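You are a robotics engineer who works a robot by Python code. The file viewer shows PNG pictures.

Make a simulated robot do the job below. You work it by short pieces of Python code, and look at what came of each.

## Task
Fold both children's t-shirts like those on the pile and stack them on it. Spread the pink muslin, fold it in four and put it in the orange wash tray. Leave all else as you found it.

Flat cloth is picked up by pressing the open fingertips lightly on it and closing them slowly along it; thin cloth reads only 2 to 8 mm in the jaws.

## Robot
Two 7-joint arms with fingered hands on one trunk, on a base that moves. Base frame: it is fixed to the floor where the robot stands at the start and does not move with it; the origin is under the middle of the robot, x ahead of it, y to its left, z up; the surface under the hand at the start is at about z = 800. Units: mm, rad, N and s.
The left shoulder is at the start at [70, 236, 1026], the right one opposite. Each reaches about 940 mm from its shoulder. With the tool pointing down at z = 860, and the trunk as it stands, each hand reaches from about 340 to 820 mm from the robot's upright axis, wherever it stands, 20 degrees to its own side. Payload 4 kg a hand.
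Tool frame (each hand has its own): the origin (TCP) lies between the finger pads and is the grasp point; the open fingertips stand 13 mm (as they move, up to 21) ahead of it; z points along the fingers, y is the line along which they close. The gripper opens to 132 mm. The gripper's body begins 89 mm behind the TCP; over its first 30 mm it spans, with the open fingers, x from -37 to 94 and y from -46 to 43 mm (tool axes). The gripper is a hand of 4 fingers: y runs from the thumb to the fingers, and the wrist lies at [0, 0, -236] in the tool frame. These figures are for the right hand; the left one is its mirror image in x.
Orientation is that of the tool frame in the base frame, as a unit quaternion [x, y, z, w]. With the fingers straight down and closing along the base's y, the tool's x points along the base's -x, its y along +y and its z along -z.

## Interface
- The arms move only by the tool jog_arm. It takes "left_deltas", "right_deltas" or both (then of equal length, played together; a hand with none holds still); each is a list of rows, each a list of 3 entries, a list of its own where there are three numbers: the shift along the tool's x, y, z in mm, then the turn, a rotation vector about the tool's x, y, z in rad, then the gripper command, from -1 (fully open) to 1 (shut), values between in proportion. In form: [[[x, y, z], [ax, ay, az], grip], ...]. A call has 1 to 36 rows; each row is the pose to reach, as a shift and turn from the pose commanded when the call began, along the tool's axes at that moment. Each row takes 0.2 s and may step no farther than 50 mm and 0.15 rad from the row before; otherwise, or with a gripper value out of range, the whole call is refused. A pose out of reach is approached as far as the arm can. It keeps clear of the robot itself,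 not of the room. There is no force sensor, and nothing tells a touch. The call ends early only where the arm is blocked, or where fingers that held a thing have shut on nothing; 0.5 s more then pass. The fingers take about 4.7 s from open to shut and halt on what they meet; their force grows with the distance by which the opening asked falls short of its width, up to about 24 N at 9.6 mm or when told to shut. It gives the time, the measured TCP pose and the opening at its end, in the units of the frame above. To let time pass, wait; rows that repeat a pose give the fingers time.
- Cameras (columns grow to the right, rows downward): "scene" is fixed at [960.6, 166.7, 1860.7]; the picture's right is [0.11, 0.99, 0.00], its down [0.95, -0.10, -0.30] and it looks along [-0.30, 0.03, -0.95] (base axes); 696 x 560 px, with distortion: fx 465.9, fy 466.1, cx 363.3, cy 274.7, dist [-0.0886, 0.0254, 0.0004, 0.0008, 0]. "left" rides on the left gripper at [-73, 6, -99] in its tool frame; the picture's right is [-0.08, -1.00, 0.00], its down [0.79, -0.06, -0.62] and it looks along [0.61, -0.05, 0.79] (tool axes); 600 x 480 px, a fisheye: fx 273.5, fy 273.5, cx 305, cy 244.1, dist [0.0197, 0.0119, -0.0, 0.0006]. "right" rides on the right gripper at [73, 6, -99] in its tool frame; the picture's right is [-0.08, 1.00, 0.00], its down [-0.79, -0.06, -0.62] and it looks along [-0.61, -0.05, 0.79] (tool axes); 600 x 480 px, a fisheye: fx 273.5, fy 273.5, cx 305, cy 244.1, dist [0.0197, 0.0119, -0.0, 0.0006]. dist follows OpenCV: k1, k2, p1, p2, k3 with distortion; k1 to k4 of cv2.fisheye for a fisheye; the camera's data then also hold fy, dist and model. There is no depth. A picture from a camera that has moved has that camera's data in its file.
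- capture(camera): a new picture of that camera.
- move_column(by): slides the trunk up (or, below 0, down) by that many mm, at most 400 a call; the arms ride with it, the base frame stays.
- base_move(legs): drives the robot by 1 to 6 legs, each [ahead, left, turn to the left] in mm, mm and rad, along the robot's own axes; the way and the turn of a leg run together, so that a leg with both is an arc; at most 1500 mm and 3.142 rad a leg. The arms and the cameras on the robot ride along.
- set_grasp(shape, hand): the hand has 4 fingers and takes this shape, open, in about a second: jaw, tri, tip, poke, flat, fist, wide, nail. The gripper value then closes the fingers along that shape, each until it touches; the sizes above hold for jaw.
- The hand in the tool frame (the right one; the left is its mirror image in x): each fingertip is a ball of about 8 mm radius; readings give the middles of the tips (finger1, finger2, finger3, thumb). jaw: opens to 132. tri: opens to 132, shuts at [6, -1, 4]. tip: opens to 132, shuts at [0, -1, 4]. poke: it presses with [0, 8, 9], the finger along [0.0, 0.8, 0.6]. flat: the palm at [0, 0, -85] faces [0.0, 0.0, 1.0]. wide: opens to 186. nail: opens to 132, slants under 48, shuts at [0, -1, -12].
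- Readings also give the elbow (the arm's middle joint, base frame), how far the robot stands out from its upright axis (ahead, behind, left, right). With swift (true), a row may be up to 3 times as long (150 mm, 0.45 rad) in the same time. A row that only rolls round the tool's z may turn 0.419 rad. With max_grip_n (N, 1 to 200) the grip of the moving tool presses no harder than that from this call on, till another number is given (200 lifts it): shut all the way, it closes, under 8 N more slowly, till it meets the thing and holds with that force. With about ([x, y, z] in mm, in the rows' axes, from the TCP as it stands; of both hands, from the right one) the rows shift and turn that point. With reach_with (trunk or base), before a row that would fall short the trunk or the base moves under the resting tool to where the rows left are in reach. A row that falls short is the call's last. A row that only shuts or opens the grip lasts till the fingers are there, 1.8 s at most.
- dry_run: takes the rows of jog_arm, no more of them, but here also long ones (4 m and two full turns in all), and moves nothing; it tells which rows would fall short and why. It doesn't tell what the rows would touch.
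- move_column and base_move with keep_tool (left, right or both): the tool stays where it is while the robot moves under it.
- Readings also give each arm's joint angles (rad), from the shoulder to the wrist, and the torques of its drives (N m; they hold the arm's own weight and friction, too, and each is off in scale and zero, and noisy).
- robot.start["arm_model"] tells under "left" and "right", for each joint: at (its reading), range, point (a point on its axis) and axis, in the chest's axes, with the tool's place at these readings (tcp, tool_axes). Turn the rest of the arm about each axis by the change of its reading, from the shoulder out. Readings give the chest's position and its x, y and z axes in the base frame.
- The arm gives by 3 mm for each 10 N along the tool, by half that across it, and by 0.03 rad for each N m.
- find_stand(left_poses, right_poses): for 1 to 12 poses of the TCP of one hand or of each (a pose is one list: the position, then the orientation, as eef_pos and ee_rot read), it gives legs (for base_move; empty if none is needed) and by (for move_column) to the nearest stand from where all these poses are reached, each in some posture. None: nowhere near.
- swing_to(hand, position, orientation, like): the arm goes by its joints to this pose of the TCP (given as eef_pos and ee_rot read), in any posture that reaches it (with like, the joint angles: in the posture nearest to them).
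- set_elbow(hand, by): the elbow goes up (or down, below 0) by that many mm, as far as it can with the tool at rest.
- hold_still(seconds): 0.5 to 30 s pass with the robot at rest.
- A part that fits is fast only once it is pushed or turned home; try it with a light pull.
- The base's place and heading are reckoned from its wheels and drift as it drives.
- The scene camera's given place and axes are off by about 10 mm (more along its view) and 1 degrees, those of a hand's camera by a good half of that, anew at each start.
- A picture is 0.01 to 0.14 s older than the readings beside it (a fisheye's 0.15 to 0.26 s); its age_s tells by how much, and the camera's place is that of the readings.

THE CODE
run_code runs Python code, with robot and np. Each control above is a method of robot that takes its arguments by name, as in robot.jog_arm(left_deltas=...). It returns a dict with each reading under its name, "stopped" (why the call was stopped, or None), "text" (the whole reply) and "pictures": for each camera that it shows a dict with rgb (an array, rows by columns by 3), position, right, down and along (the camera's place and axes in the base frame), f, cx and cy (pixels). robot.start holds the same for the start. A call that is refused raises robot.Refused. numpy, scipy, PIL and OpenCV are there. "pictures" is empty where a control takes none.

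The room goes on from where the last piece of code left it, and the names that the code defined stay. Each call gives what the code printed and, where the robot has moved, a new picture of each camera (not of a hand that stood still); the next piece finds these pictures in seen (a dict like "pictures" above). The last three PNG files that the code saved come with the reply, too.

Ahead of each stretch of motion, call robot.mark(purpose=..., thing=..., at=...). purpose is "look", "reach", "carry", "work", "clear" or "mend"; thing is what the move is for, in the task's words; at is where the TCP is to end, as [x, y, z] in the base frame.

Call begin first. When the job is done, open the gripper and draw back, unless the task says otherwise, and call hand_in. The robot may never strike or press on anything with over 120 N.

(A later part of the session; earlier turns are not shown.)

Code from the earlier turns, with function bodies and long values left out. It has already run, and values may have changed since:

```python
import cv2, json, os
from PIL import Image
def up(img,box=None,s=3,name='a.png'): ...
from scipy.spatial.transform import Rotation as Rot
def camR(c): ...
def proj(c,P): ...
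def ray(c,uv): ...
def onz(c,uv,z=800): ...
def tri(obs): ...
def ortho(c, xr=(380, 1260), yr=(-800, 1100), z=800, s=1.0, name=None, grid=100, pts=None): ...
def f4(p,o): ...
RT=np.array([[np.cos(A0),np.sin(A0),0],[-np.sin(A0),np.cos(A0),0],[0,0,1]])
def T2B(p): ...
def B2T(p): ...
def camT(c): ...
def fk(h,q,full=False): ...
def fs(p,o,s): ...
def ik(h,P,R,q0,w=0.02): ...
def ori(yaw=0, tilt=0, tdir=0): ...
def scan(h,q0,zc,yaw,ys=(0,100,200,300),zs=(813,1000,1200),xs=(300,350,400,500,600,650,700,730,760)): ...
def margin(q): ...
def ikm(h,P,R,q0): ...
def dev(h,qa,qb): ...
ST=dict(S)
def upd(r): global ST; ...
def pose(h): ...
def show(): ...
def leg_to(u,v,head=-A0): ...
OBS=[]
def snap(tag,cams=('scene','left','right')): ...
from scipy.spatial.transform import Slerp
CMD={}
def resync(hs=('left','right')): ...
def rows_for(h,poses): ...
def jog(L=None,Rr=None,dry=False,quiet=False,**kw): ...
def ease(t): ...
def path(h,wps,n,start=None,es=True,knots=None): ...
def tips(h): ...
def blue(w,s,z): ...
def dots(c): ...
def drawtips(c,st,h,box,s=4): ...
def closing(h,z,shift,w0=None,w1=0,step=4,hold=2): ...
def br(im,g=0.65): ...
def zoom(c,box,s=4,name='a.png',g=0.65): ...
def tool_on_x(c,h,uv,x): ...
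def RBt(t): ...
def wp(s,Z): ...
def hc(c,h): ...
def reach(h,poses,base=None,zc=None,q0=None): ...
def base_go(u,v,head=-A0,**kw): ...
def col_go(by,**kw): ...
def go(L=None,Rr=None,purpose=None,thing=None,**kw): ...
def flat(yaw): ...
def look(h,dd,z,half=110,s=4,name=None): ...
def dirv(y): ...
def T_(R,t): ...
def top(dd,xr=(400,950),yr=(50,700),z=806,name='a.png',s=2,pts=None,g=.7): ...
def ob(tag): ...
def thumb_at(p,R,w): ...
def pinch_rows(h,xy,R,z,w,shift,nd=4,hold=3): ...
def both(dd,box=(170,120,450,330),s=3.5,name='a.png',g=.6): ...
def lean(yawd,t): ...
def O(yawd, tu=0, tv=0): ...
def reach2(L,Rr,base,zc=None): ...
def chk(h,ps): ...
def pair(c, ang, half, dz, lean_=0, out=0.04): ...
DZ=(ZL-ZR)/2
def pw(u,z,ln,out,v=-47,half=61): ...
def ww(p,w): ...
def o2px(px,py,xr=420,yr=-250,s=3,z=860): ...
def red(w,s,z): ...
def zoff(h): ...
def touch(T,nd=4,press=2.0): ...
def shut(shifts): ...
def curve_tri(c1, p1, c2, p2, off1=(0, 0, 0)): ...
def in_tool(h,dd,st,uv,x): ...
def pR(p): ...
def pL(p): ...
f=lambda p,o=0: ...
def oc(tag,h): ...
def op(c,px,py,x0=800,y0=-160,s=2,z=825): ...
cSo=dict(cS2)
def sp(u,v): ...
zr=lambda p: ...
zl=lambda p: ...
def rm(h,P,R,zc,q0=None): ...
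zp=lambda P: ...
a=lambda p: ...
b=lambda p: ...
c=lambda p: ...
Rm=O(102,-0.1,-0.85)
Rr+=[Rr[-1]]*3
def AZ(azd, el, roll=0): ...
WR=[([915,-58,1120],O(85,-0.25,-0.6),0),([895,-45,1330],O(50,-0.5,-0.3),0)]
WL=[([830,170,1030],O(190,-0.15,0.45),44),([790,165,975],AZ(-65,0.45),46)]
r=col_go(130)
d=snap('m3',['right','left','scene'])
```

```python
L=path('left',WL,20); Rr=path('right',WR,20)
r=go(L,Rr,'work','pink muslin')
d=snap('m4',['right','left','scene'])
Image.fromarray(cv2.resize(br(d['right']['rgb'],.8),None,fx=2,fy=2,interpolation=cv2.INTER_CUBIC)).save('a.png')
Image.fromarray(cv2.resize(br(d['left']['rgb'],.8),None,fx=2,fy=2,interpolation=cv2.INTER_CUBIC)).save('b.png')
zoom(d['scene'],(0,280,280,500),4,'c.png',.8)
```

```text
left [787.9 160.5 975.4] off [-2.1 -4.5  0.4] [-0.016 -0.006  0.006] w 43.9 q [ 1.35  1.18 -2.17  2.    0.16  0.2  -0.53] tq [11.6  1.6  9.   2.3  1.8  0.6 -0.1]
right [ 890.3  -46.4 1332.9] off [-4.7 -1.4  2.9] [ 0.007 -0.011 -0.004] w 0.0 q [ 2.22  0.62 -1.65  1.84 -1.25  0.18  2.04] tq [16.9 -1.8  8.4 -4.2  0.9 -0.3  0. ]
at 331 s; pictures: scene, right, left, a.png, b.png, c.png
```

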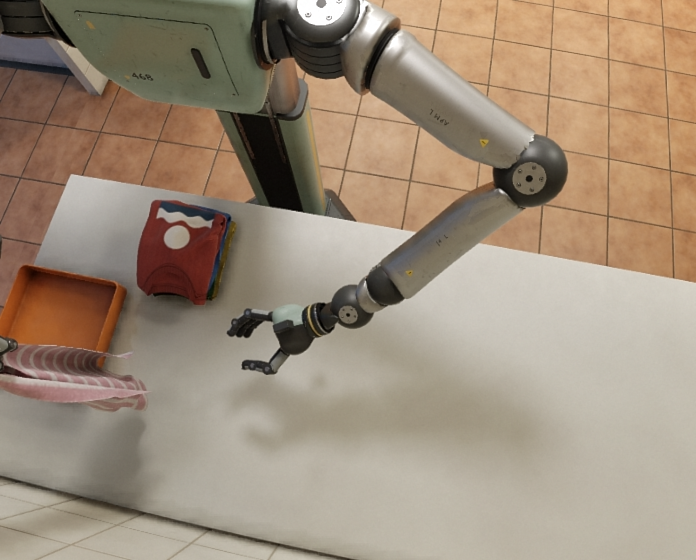

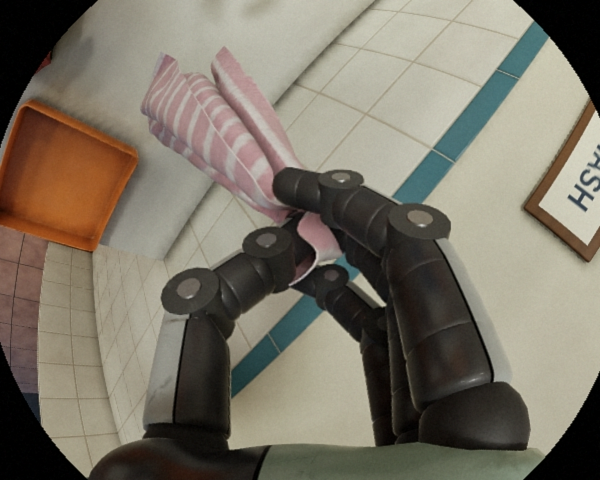

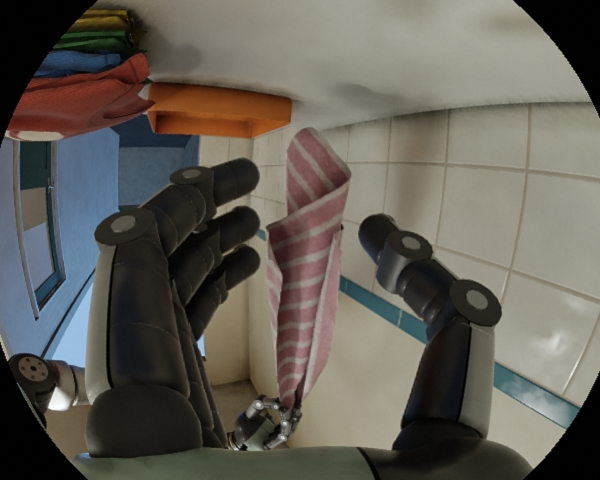

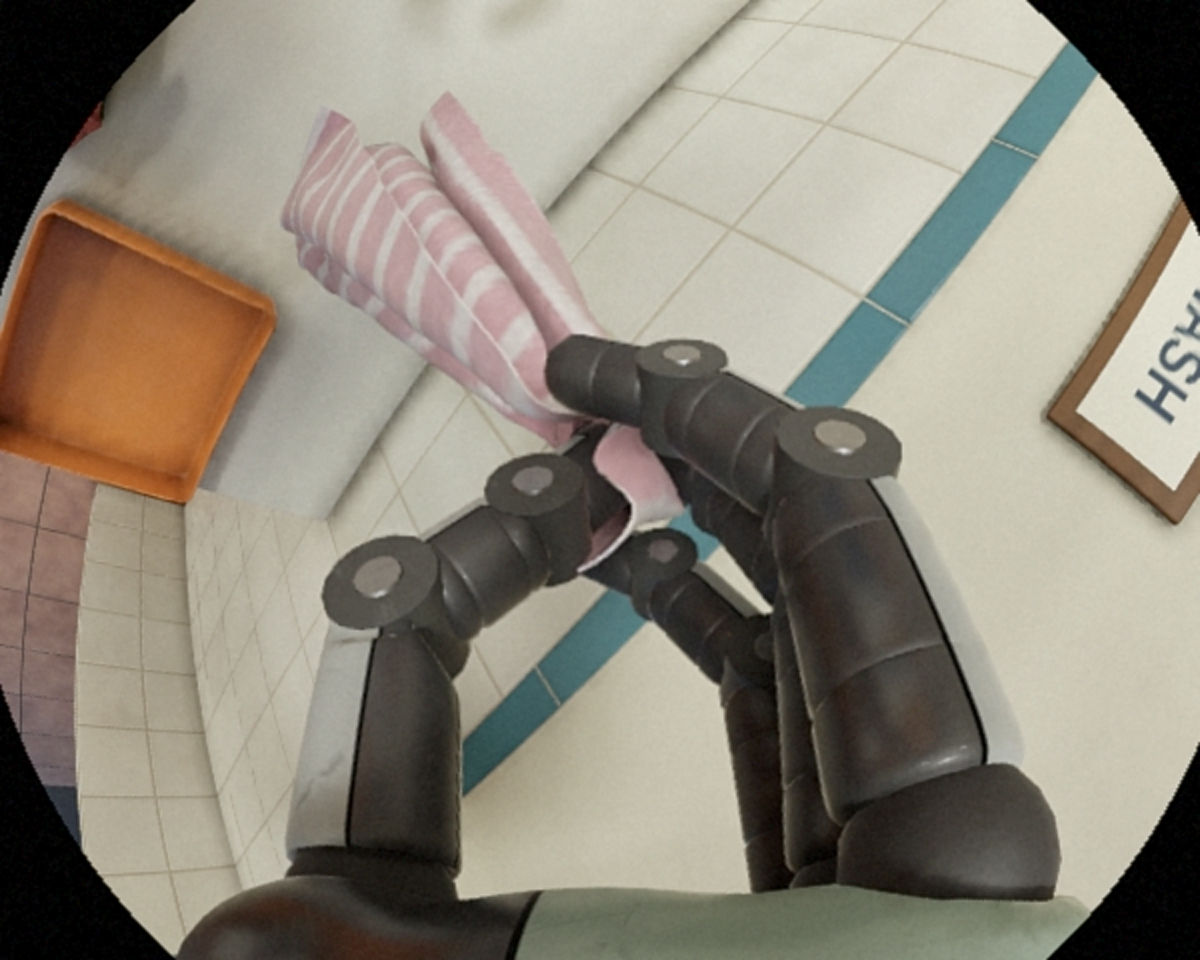

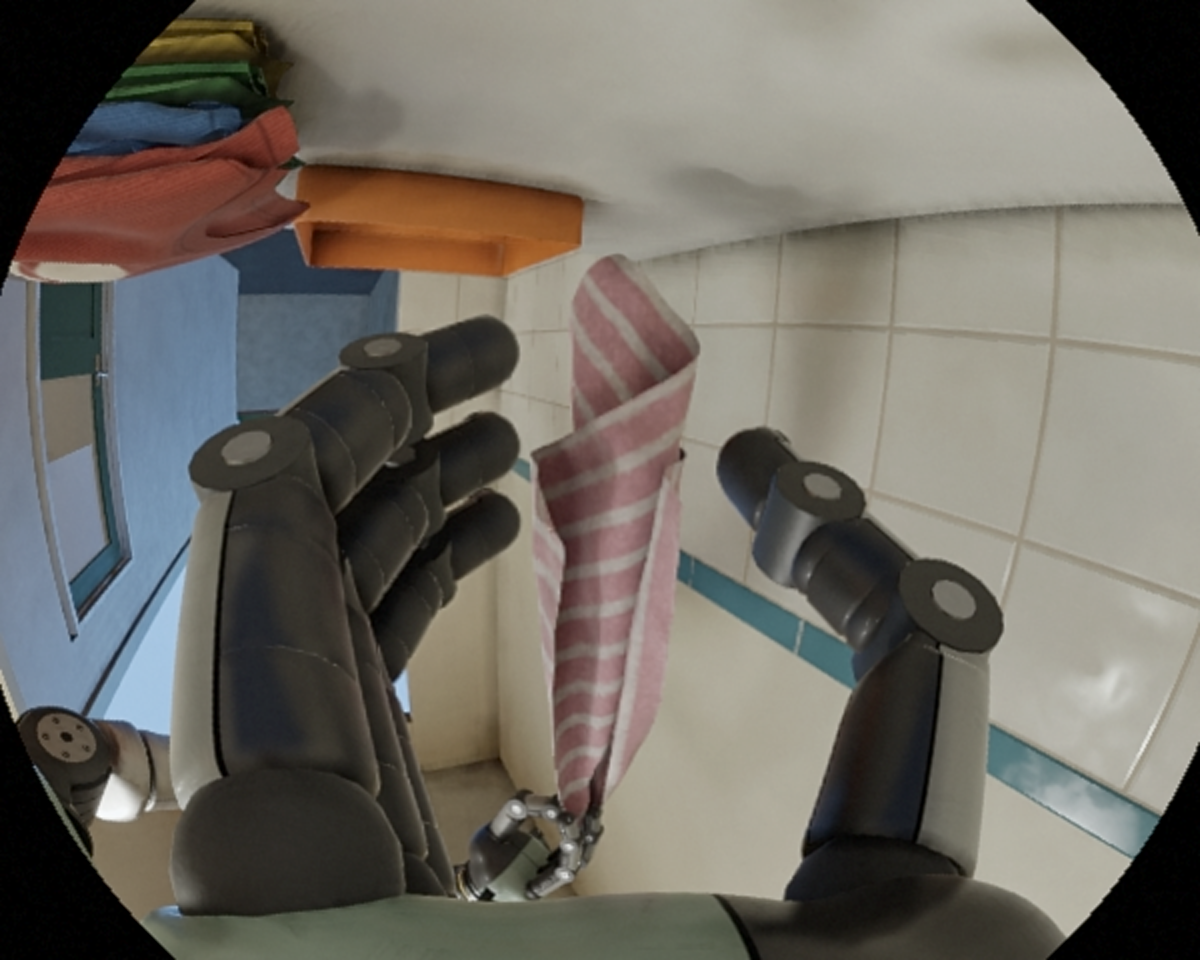

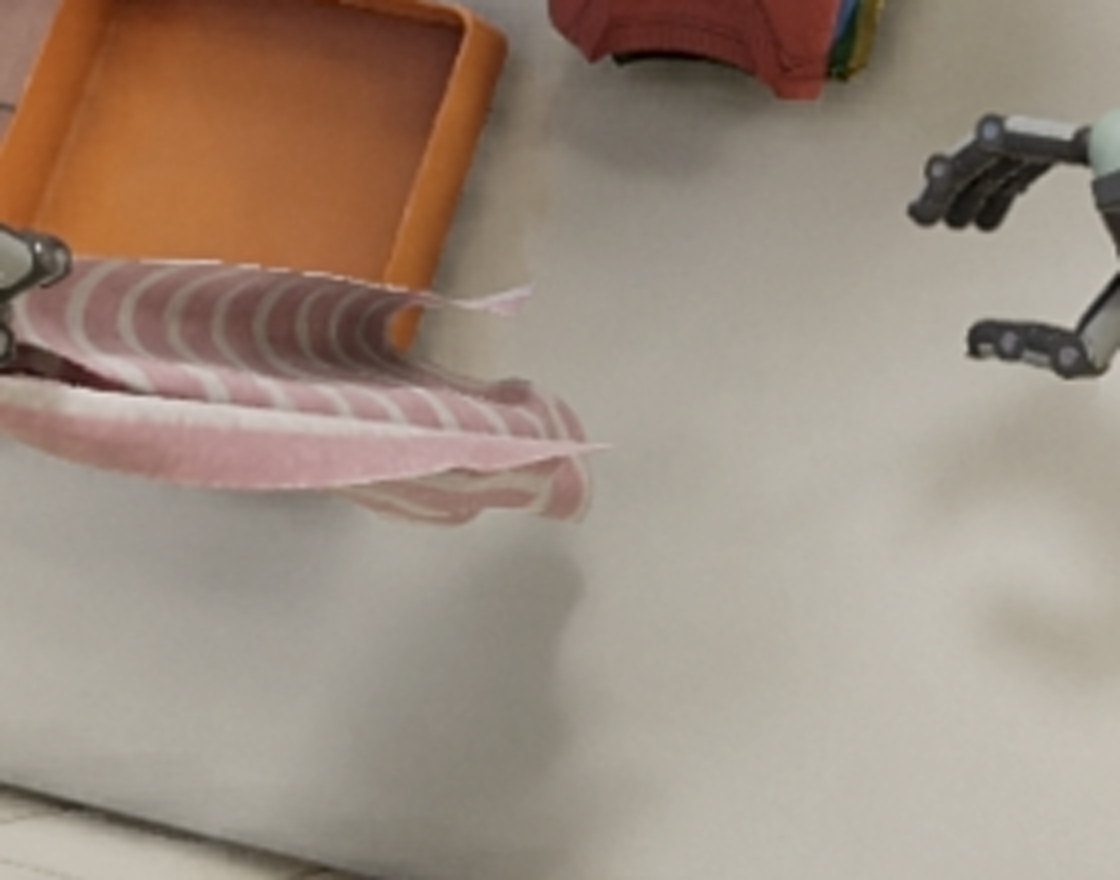

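```python
d=snap('m5',['right','left','scene']); print(ST.get('time_s'))
im=np.rot90(br(d['left']['rgb'][110:430,230:390],.7),2); Image.fromarray(cv2.resize(im,None,fx=4,fy=4,interpolation=cv2.INTER_CUBIC)).save('a.png')
zoom(d['right'],(120,30,320,230),5,'b.png',.9); zoom(d['scene'],(0,320,180,430),7,'c.png',.8)
for k in ('left','right','scene'): print(k,np.abs(d[k]['rgb'].astype(int)-OBS[-2][2][k]['rgb']).mean())
```

```text
331.3
left 14.451271990740741
right 14.696421296296297
scene 1.2833957649151615
at 333 s; pictures: a.png, b.png, c.png
```

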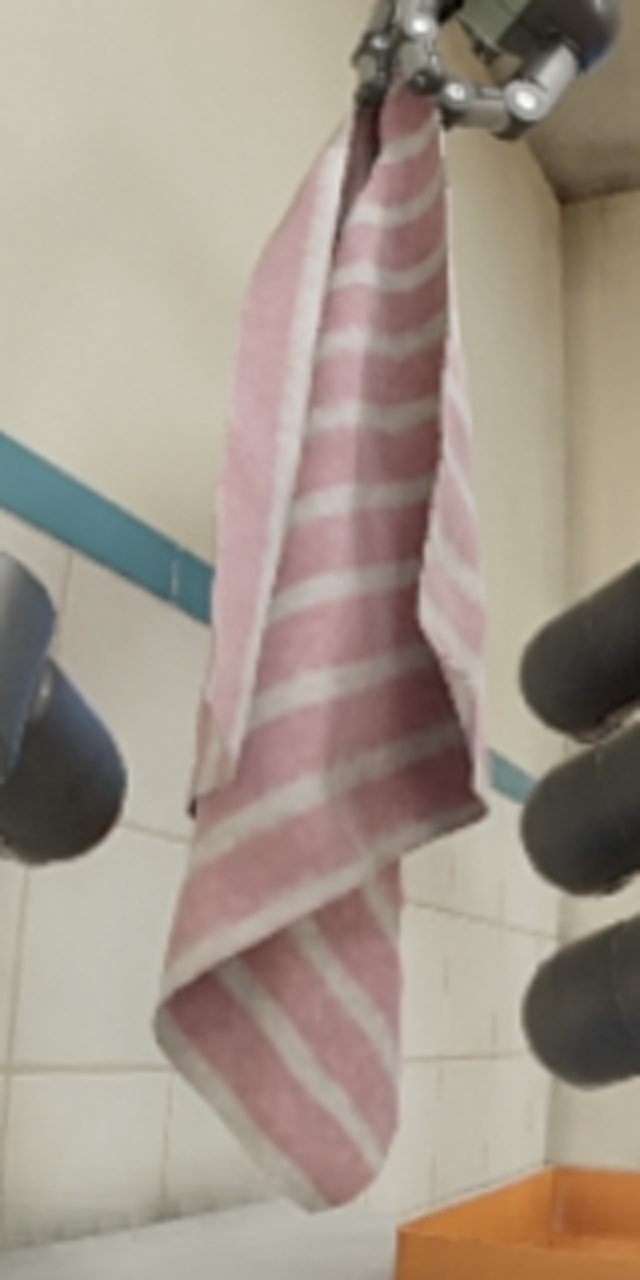

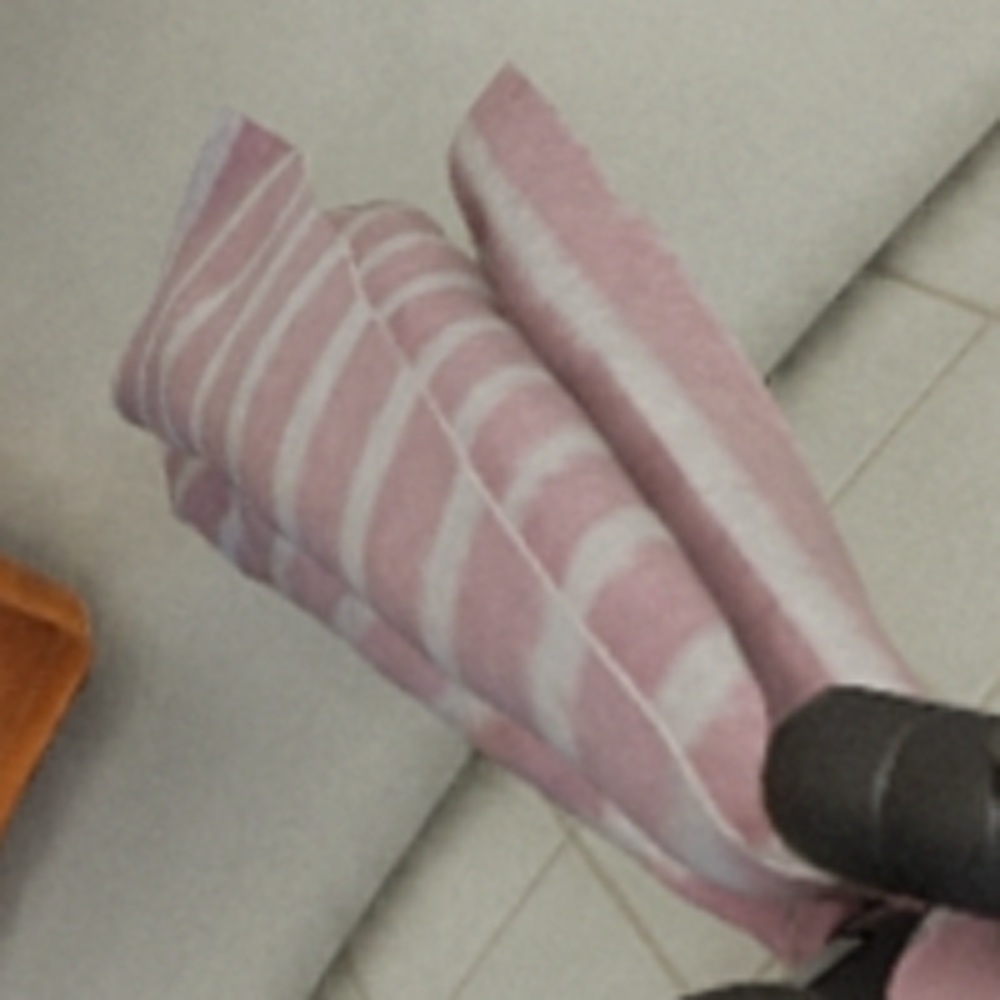

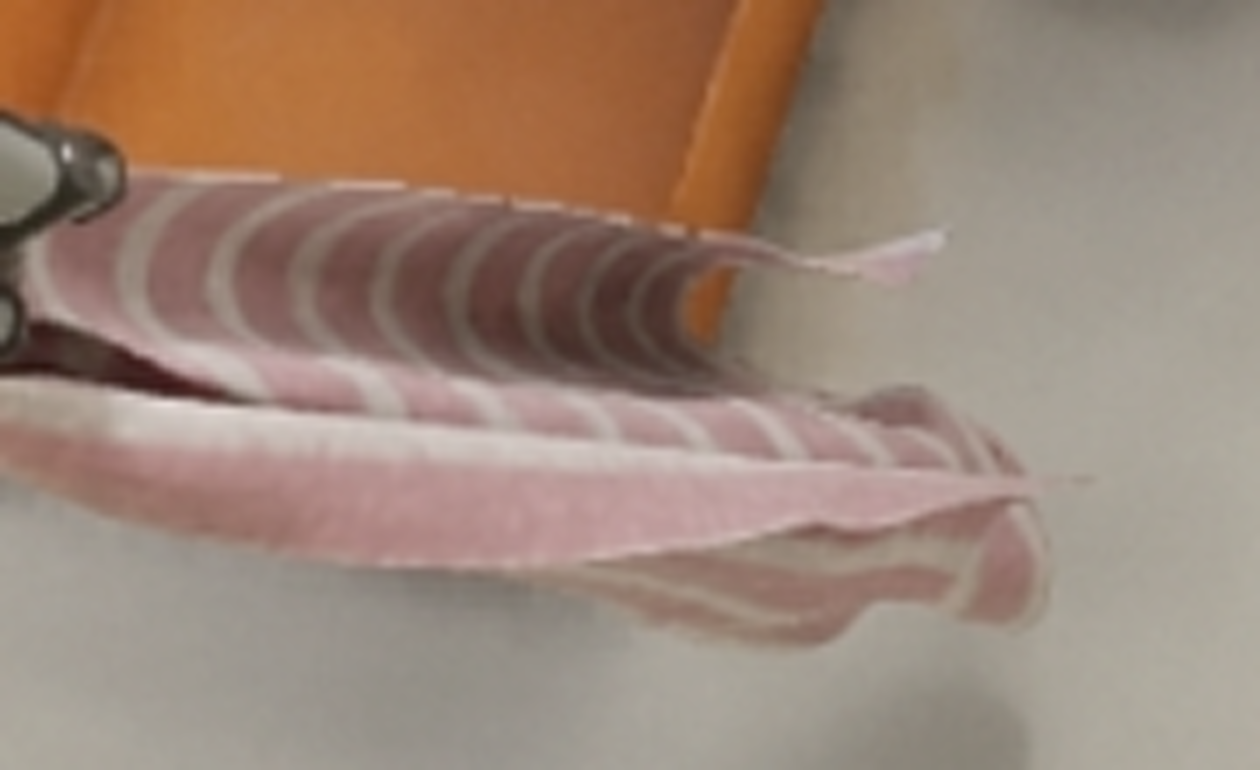

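```python
cR=hc(d['right'],'right'); cL=hc(d['left'],'left')
a=lambda p:(cL,[np.array([390-p[0]/4-0.5,430-p[1]/4-0.5])]); b=lambda p:(cR,[np.array(p)/5+[120,30]-0.4]); c=lambda p:(cSo,[np.array(p)/7+[0,320]-0.43])
print('C2',tri([b((228,105)),c((944,235))]),tri([a((482,795)),b((228,105)),c((944,235))]),tri([a((482,795)),b((228,105))]))
print('w11',tri([b((300,152)),c((890,280))]),tri([a((440,655)),b((300,152))]))
print('C4',tri([b((510,62)),c((1095,480))]),tri([a((232,785)),b((510,62)),c((1095,480))]))
sc=np.array([(944,235),(860,258),(810,265),(760,243),(690,235),(600,215),(500,200),(400,187),(280,178)])/7+[0,320]-0.43
print('E23',curve_tri.__name__)
def ctri(c1,p1,c2,p2,zr=(900,1300)):
    p2=np.array(p2,float); P2=np.vstack([np.linspace(a,b,40) for a,b in zip(p2[:-1],p2[1:])]); out=[]
    for uv in p1:
        r=ray(c1,[uv])[0]; X=np.array(c1['position'])+np.arange(60,1200,0.5)[:,None]*r; X=X[(X[:,2]>zr[0])&(X[:,2]<zr[1])]
        dd=np.linalg.norm(proj(c2,X)[:,None]-P2[None],axis=2).min(1); i=dd.argmin(); out.append(np.r_[X[i],dd[i]])
    return np.array(out).round(1)
le=[a(p)[1][0] for p in [(482,795),(460,715),(440,655),(420,615),(425,540),(440,440),(447,340),(447,240),(440,130)]]
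print(ctri(cR,[b(p)[1][0] for p in [(228,105),(300,152),(308,195),(345,240),(372,310),(415,375),(470,465)]],cL,le))
print(pose('left')[0], B2T(pose('right')[0]))
```

```text
C2 (array([ 843.96638944,   -7.44917044, 1044.58161632]), [1.1, 1.1]) (array([ 842.12305566,  -15.42237656, 1014.90882467]), [8.3, 10.5, 7.1]) (array([ 840.21940169,   -8.74597557, 1010.4610112 ]), [7.8, 7.8])
w11 (array([ 859.78201134,   -7.23102913, 1065.93200283]), [0.6, 0.6]) (array([ 855.58804167,  -10.4426573 , 1053.39413328]), [7.9, 7.9])
C4 (array([ 896.09483549,   44.19323697, 1032.6803529 ]), [0.1, 0.1]) (array([ 894.91374953,   37.85186744, 1009.79913121]), [11.5, 12.2, 4.0])
E23 curve_tri
[[ 843.2   -7.  1042.5    0.1]
 [ 850.    -9.5 1118.6    0.1]
 [ 852.2  -15.7 1138.8    0.1]
 [ 853.   -19.  1178.     0.1]
 [ 856.1  -25.2 1202.9    0. ]
 [ 858.5  -28.4 1228.     0.1]
 [ 861.8  -32.5 1252.8    0. ]]
[801.  -69.9 975.4] [ 890.25922913  -46.44808877 1332.9       ]
at 333 s; pictures: none, as the robot has not moved
```

```python
im=cv2.resize(np.rot90(br(d['left']['rgb'][190:310,240:360],.7),2).copy(),None,fx=9,fy=9,interpolation=cv2.INTER_CUBIC)
for p,col in [((844,-7.4,1044.6),(0,255,0)),((859.8,-7.2,1066),(0,0,255)),((896,44,1032.7),(255,255,0))]:
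    q=proj(cL,np.array([p]))[0]; print(q); cv2.circle(im,(int((360-q[0]-0.5)*9),int((310-q[1]-0.5)*9)),6,col,-1)
Image.fromarray(im).save('a.png'); print(cL['position'])
```

```text
[278.11059268 261.69108205]
[289.82758677 278.04535394]
[342.80626956 261.35070091]
[729.9520636  267.34096971 952.35854662]
at 333 s; pictures: a.png
```

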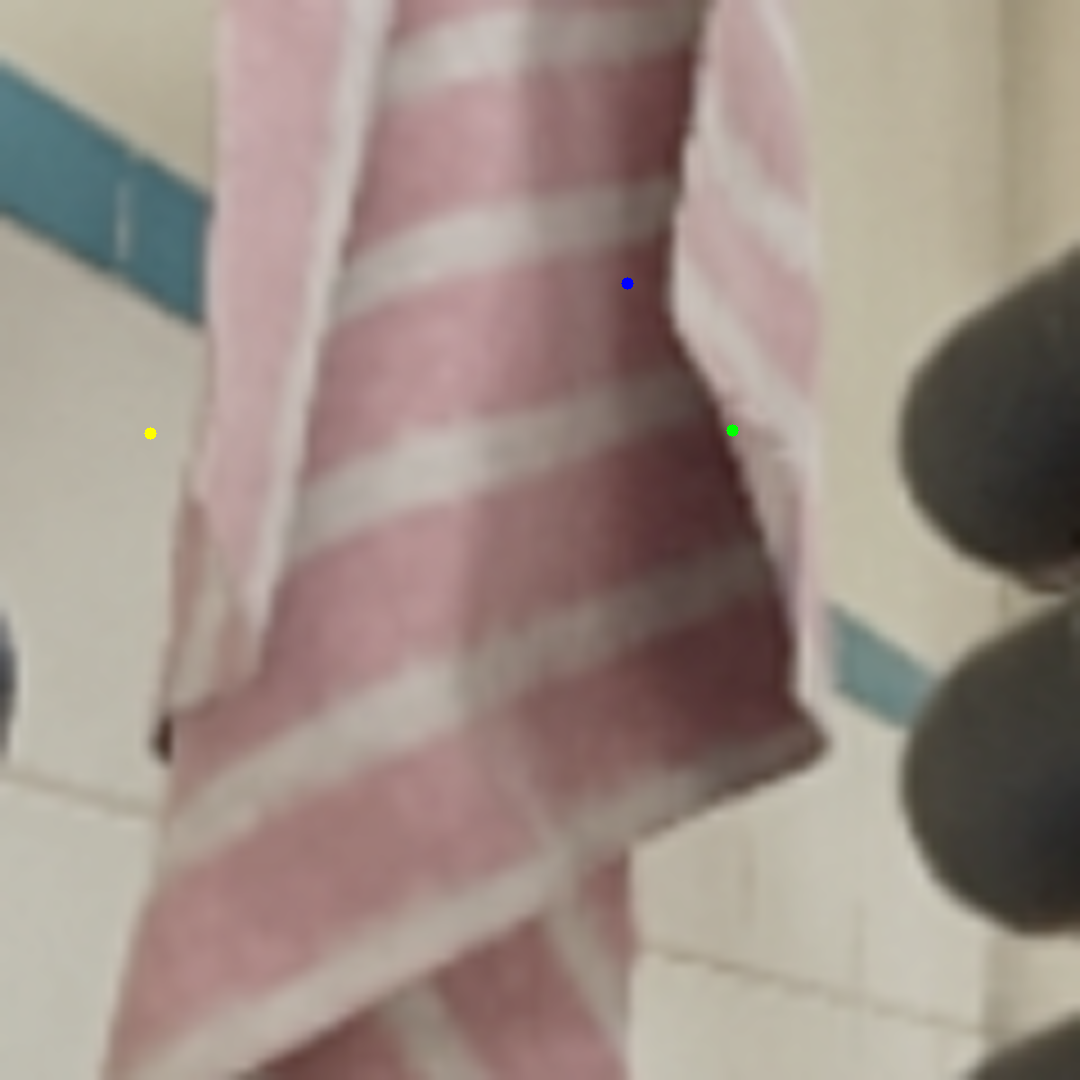

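```python
Rc=AZ(-74,0.15)
L=path('left',[([820,62,1036],Rc,34)],9)
r=go(L,None,'reach','pink muslin')
d=snap('m6',['right','left','scene'])
im=np.rot90(br(d['left']['rgb'][120:400,190:430],.7),2); Image.fromarray(cv2.resize(im,None,fx=4,fy=4,interpolation=cv2.INTER_CUBIC)).save('a.png')
zoom(d['right'],(100,0,320,220),5,'b.png',.9); zoom(d['scene'],(60,310,240,430),7,'c.png',.8)
```

```text
left [ 818.4   58.2 1037.9] off [-1.6 -3.8  1.9] [-0.015 -0.006  0.005] w 34.0 q [ 1.26  0.94 -2.05  1.85  0.37  0.37 -0.45] tq [14.8  1.9 10.   1.8  2.1  0.7  0. ]
at 336 s; pictures: scene, left, a.png, b.png, c.png
```

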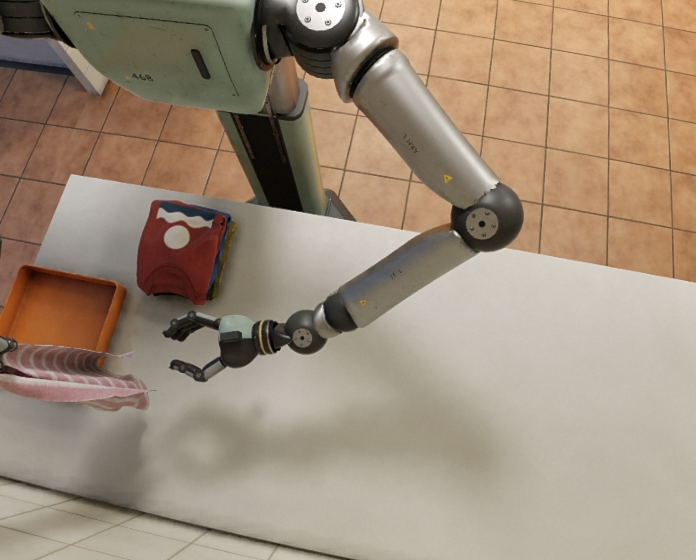

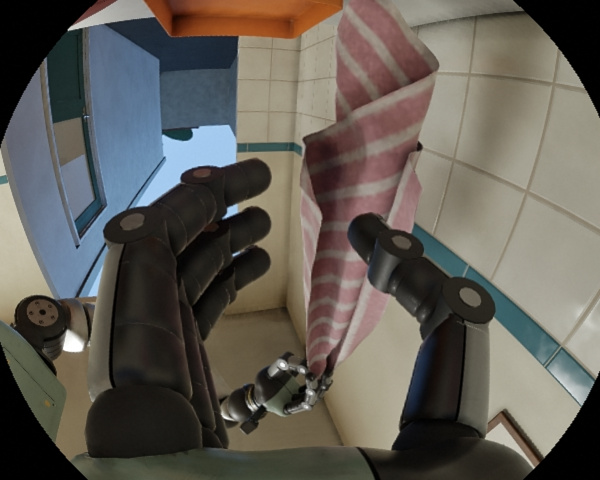

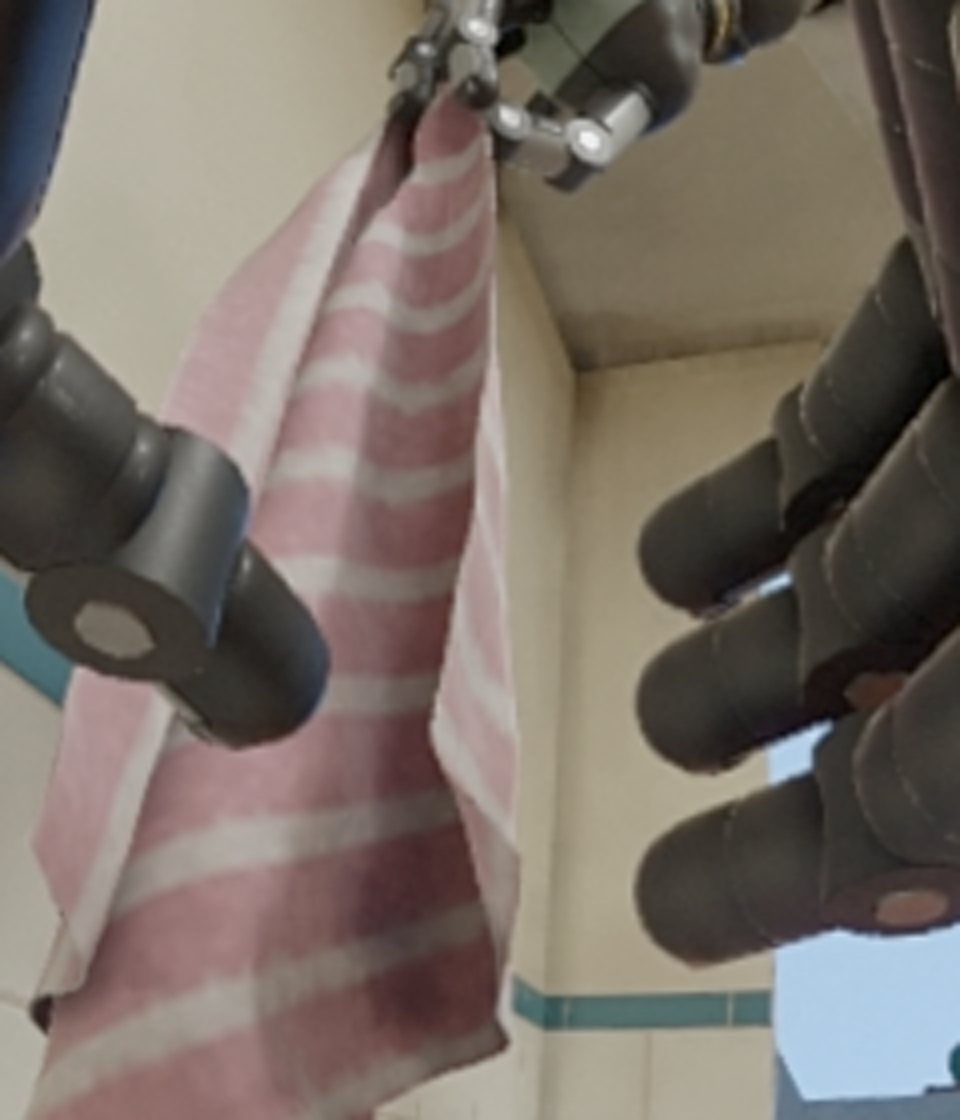

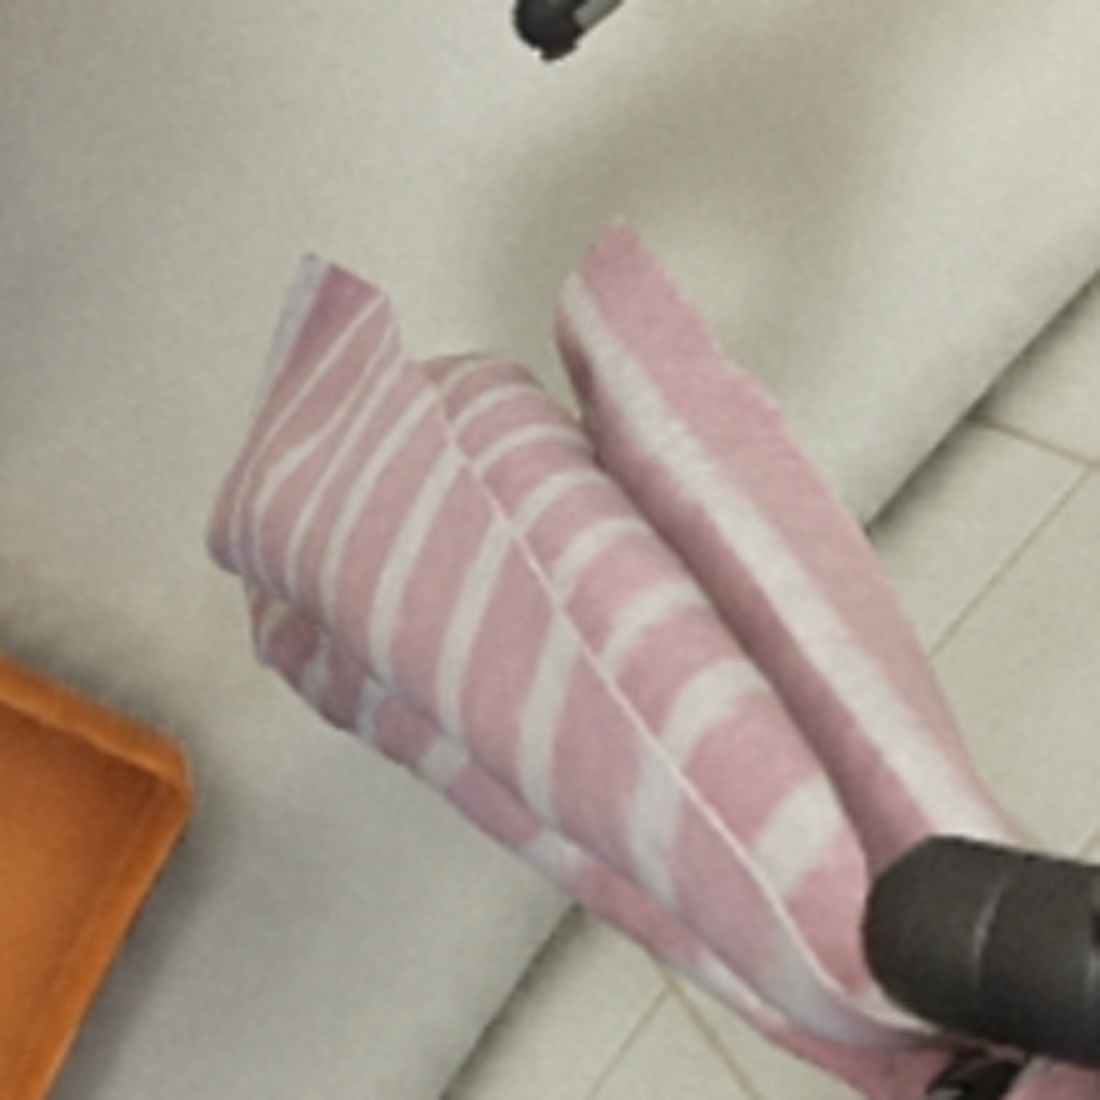

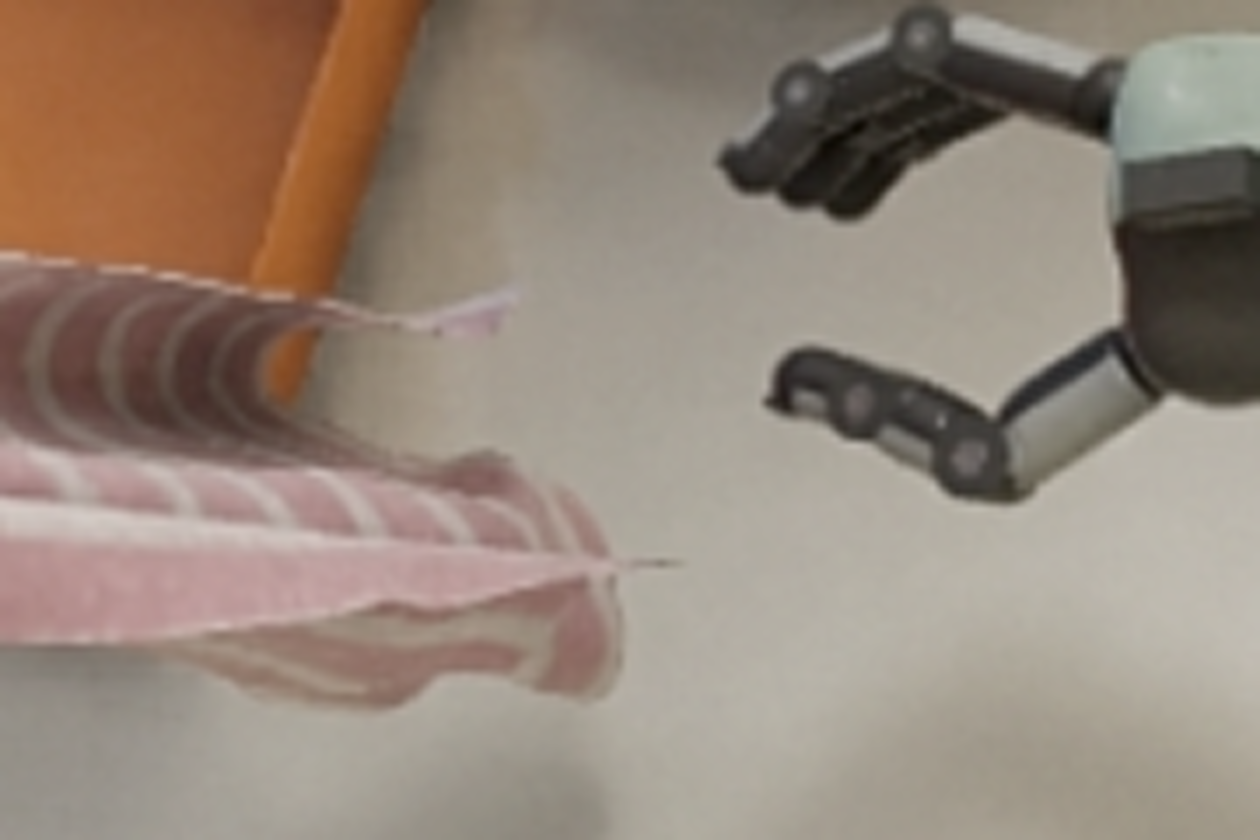

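```python
cL6=hc(d['left'],'left'); cR6=hc(d['right'],'right')
P,R=pose('left'); P=B2T(P); R=RT.T@R; Tp=tips('left')@R.T+P; print(Tp.round(1))
cS=camT(d['scene']); z7=lambda p: np.array(p)/7+[60,310]-0.43
off=[Tp[3]-onz(cS,[z7((805,378))],Tp[3,2])[0], Tp[2]-onz(cS,[z7((750,167))],Tp[2,2])[0]]; print(off)
cSl=dict(cS); cSl['position']=cS['position']+np.mean(off,0)
a6=lambda p:(cL6,[np.array([430-p[0]/4-0.5,400-p[1]/4-0.5])]); a5=lambda p:(cL,[np.array([360-p[0]/9-0.5,310-p[1]/9-0.5])])
for n,p6,p5,ps in [('C2',(517,857),(808,455),(520,292)),('w11',(434,738),(675,305),(465,335))]:
    X,e=tri([a6(p6),a5(p5),(cSl,[z7(ps)])]); print(n,X.round(1),e,'tool',((X-P)@R).round(1), tri([a6(p6),a5(p5)]))
X,e=tri([a6((503,1040)),a5((826,742))]); print('E23 turn',X.round(1),((X-P)@R).round(1),e)
```

```text
[[ 794.7   48.9 1014.7]
 [ 796.3   45.8 1037.5]
 [ 796.6   42.9 1059.7]
 [ 846.    62.9 1038. ]]
[array([  2.70336583, -23.20669616,   0.        ]), array([  0.61436701, -22.98665304,   0.        ])]
C2 [ 837.2  -15.9 1042. ] [1.5, 1.4, 1.4] tool [14.3  2.6 75.2] (array([ 837.64409128,  -19.2776733 , 1043.17524482]), [1.3, 1.3])
w11 [ 853.8  -13.7 1064.5] [0.6, 1.7, 1.3] tool [ 36.9 -13.9  74.8] (array([ 852.36068944,   -8.74679428, 1062.2667626 ]), [1.1, 1.1])
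E23 turn [ 856.   -79.4 1018. ] [ -0.6   2.5 144. ] [0.0, 0.0]
at 336 s; pictures: none, as the robot has not moved
```

```python
P0,R0=CMD['left']; g=lambda t:(P0+R@np.array(t,float))
L=path('left',[(g([22,-6,40]),R0,38),(g([29,-7,92]),R0,36)],9)
L+=[(L[-1][0],R0,max(0,36-5*i)) for i in range(1,9)]; L+=[L[-1]]*4
r=go(L,None,'reach','pink muslin'); print(tips('left'))
d=snap('m7',['right','left','scene'])
im=np.rot90(br(d['left']['rgb'][120:400,190:430],.7),2); Image.fromarray(cv2.resize(im,None,fx=4,fy=4,interpolation=cv2.INTER_CUBIC)).save('a.png')
zoom(d['scene'],(40,310,220,430),7,'c.png',.8)
```

```text
left [ 851.6  -30.4 1055.2] off [-1.7 -3.1  2.7] [-0.013 -0.007  0.006] w 1.0 q [ 1.27  0.72 -1.98  1.76  0.34  0.23 -0.38] tq [16.5  0.7 10.5  2.   2.1  0.6 -0. ]
[[-23.4   2.5   1.9]
 [ -0.2  11.8   5.5]
 [ 23.1   2.8   3.4]
 [ -0.3  -3.7   1.3]]
at 343 s; pictures: scene, left, a.png, c.png
```

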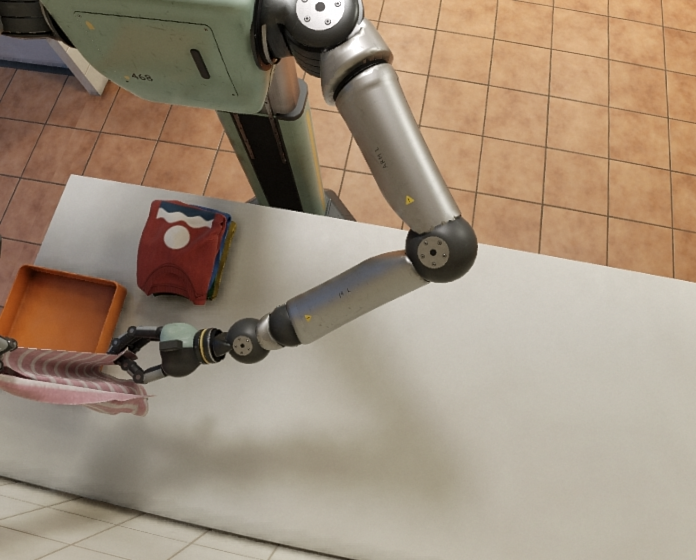

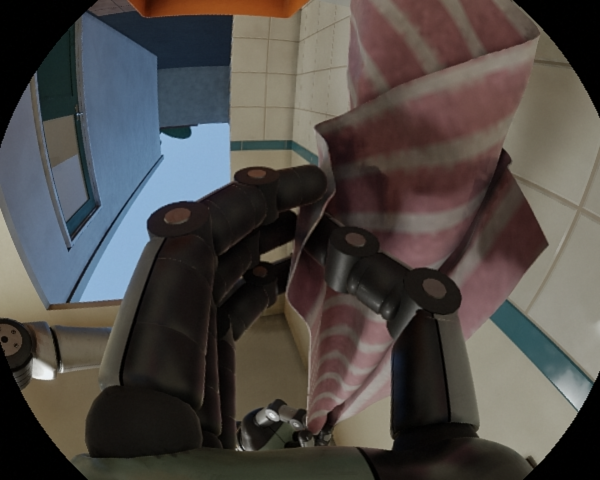

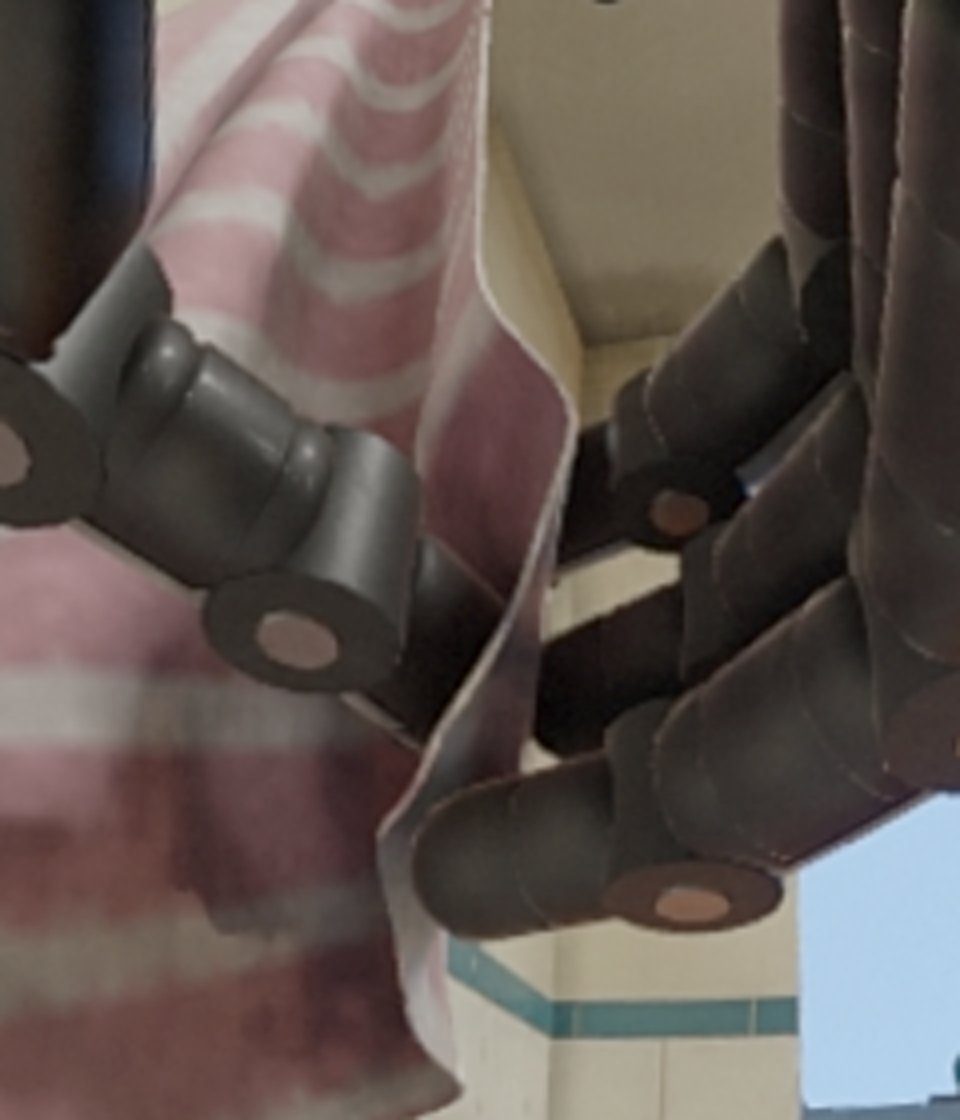

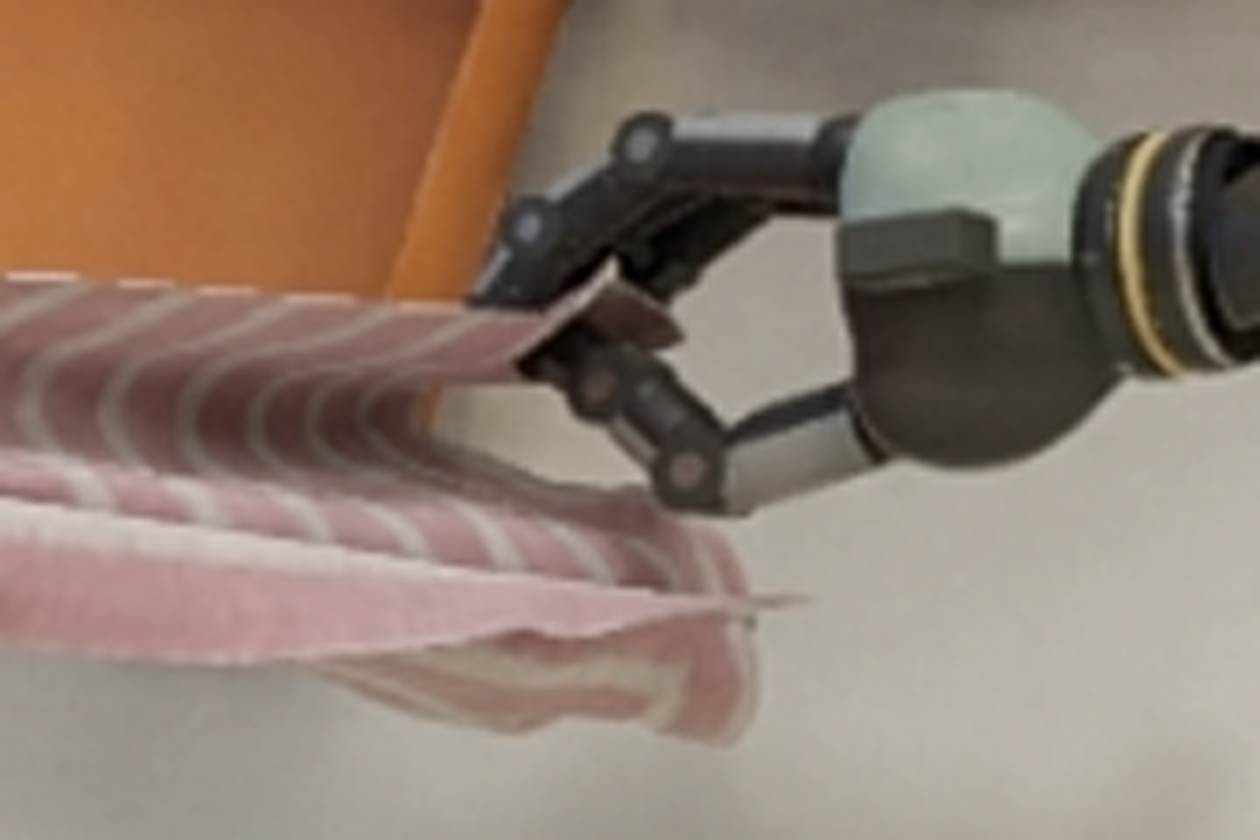

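```python
def mp(u,z,t,v=340,half=140,out=0.2,yr=20):
    return [(np.array([u,v+half,z+DZ]),O(180,-t,out),0),(np.array([u,v-half,z-DZ]),O(yr,-t,-out),0)]
W=[mp(1010,1215,0.6,27)]
reach2([w[0] for w in W],[w[1] for w in W],(297,27))
W=[mp(935,1215,0.6),mp(950,1130,0.6),mp(880,1060,0.5),mp(770,970,0.45),mp(670,890,0.45),mp(600,835,0.5),mp(590,828,0.6)]
for b in (215,170): print(b); reach2([w[0] for w in W],[w[1] for w in W],(b,340))
```

```text
left e0.0 m0.41 j7 -0.6 right e0.0 m0.37 j7 2.2 gap 303.0
215
 left e0.0 m0.42 j7 -0.6 right e0.0 m0.38 j7 2.2 gap 303.0
 left e0.0 m0.47 j7 -0.7 right e0.0 m0.42 j7 2.1 gap 303.0
 left e0.0 m0.46 j7 -0.6 right e0.0 m0.42 j7 2.2 gap 303.0
 left e0.0 m0.48 j7 -0.6 right e0.0 m0.43 j7 2.2 gap 303.0
 left e0.0 m0.38 j7 -0.8 right e0.0 m0.37 j7 2.0 gap 303.0
 left e0.0 m0.33 j7 -1.5 right e0.0 m0.31 j7 1.2 gap 303.0
 left e0.0 m0.34 j7 -1.9 right e0.0 m0.32 j7 0.7 gap 303.0
170
 left e0.0 m0.43 j7 -0.7 right e0.0 m0.39 j7 2.1 gap 303.0
 left e0.0 m0.48 j7 -0.8 right e0.0 m0.44 j7 1.9 gap 303.0
 left e0.0 m0.48 j7 -0.7 right e0.0 m0.43 j7 2.0 gap 303.0
 left e0.0 m0.50 j7 -0.7 right e0.0 m0.45 j7 2.1 gap 303.0
 left e0.0 m0.51 j7 -0.8 right e0.0 m0.50 j7 2.0 gap 303.0
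 left e0.0 m0.43 j7 -1.4 right e0.0 m0.41 j7 1.3 gap 303.0
 left e0.0 m0.41 j7 -1.7 right e0.0 m0.39 j7 0.9 gap 303.0
at 343 s; pictures: none, as the robot has not moved
```

```python
def pairpath(end,n,mid=None):
    # both hands keep their spacing while the line between them swings to the end poses
    PL,RL=CMD['left']; PR,RR=CMD['right']; c0=(PL+PR)/2; e0=PL-PR; c1=(end[0][0]+end[1][0])/2; e1=end[0][0]-end[1][0]
    l0,l1=np.linalg.norm(e0),np.linalg.norm(e1); ax=np.cross(e0/l0,e1/l1); an=np.arctan2(np.linalg.norm(ax),e0@e1/l0/l1); ax=ax/max(1e-9,np.linalg.norm(ax))
    sl=Slerp([0,1],Rot.from_matrix([RL,end[0][1]])); sr=Slerp([0,1],Rot.from_matrix([RR,end[1][1]])); L=[];Rr=[]
    for i in range(1,n+1):
        t=i/n; t=0.35*t+0.65*ease(t); e=Rot.from_rotvec(ax*an*t).apply(e0/l0)*(l0+(l1-l0)*t-14*np.sin(np.pi*t)); c=c0+(c1-c0)*t
        L.append((c+e/2,sl(t).as_matrix(),0)); Rr.append((c-e/2,sr(t).as_matrix(),0))
    return L,Rr
L,Rr=pairpath(mp(1010,1215,0.6,27,139),18)
r=go(L,Rr,'work','pink muslin')
robot.mark(purpose='carry',thing='pink muslin',at=T2B([905,340,1215]).round(0).tolist())
r=base_go(190,340); print(r['stopped']); show()
d=snap('m8')
Image.fromarray(np.hstack([br(d['left']['rgb'],.8),br(d['right']['rgb'],.8)])).resize((1800,720),Image.BICUBIC).save('b.png')
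zoom(d['scene'],(130,280,480,560),3,'c.png',.8)
```

```text
left [1007.4  164.4 1212.9] off [-2.6 -1.6  1.6] [-0.012 -0.004  0.005] w 0.3 q [ 2.18  0.56 -2.13  1.67 -0.84  0.03 -0.41] tq [19.5 -0.7  8.2 -6.9 -0.6 -0.8 -0.1]
right [1006.4 -112.1 1222.5] off [-3.6 -0.1  3.8] [ 0.006 -0.012  0.001] w 0.0 q [ 1.98  0.64 -1.78  1.64 -1.08 -0.09  2.25] tq [20.2  0.6  7.7 -3.4 -0.2 -1.  -0. ]
base [189.9 338.5   0. ] 0.007
None
left T [ 899.   484.7 1213.1] w 0.3 q [ 2.18  0.56 -2.13  1.67 -0.84  0.03 -0.41] z [ 0.568 -0.188 -0.801] y [-0.822 -0.078 -0.565]
right T [ 900.8  208.1 1222.8] w 0.0 q [ 1.98  0.64 -1.78  1.64 -1.08 -0.09  2.25] z [ 0.572  0.196 -0.797] y [0.744 0.286 0.604]
base [278.2, 270.6, -0.281] chest [284.5, 270.5, 1350.3] t 350.4
at 350 s; pictures: scene, right, left, b.png, c.png
```

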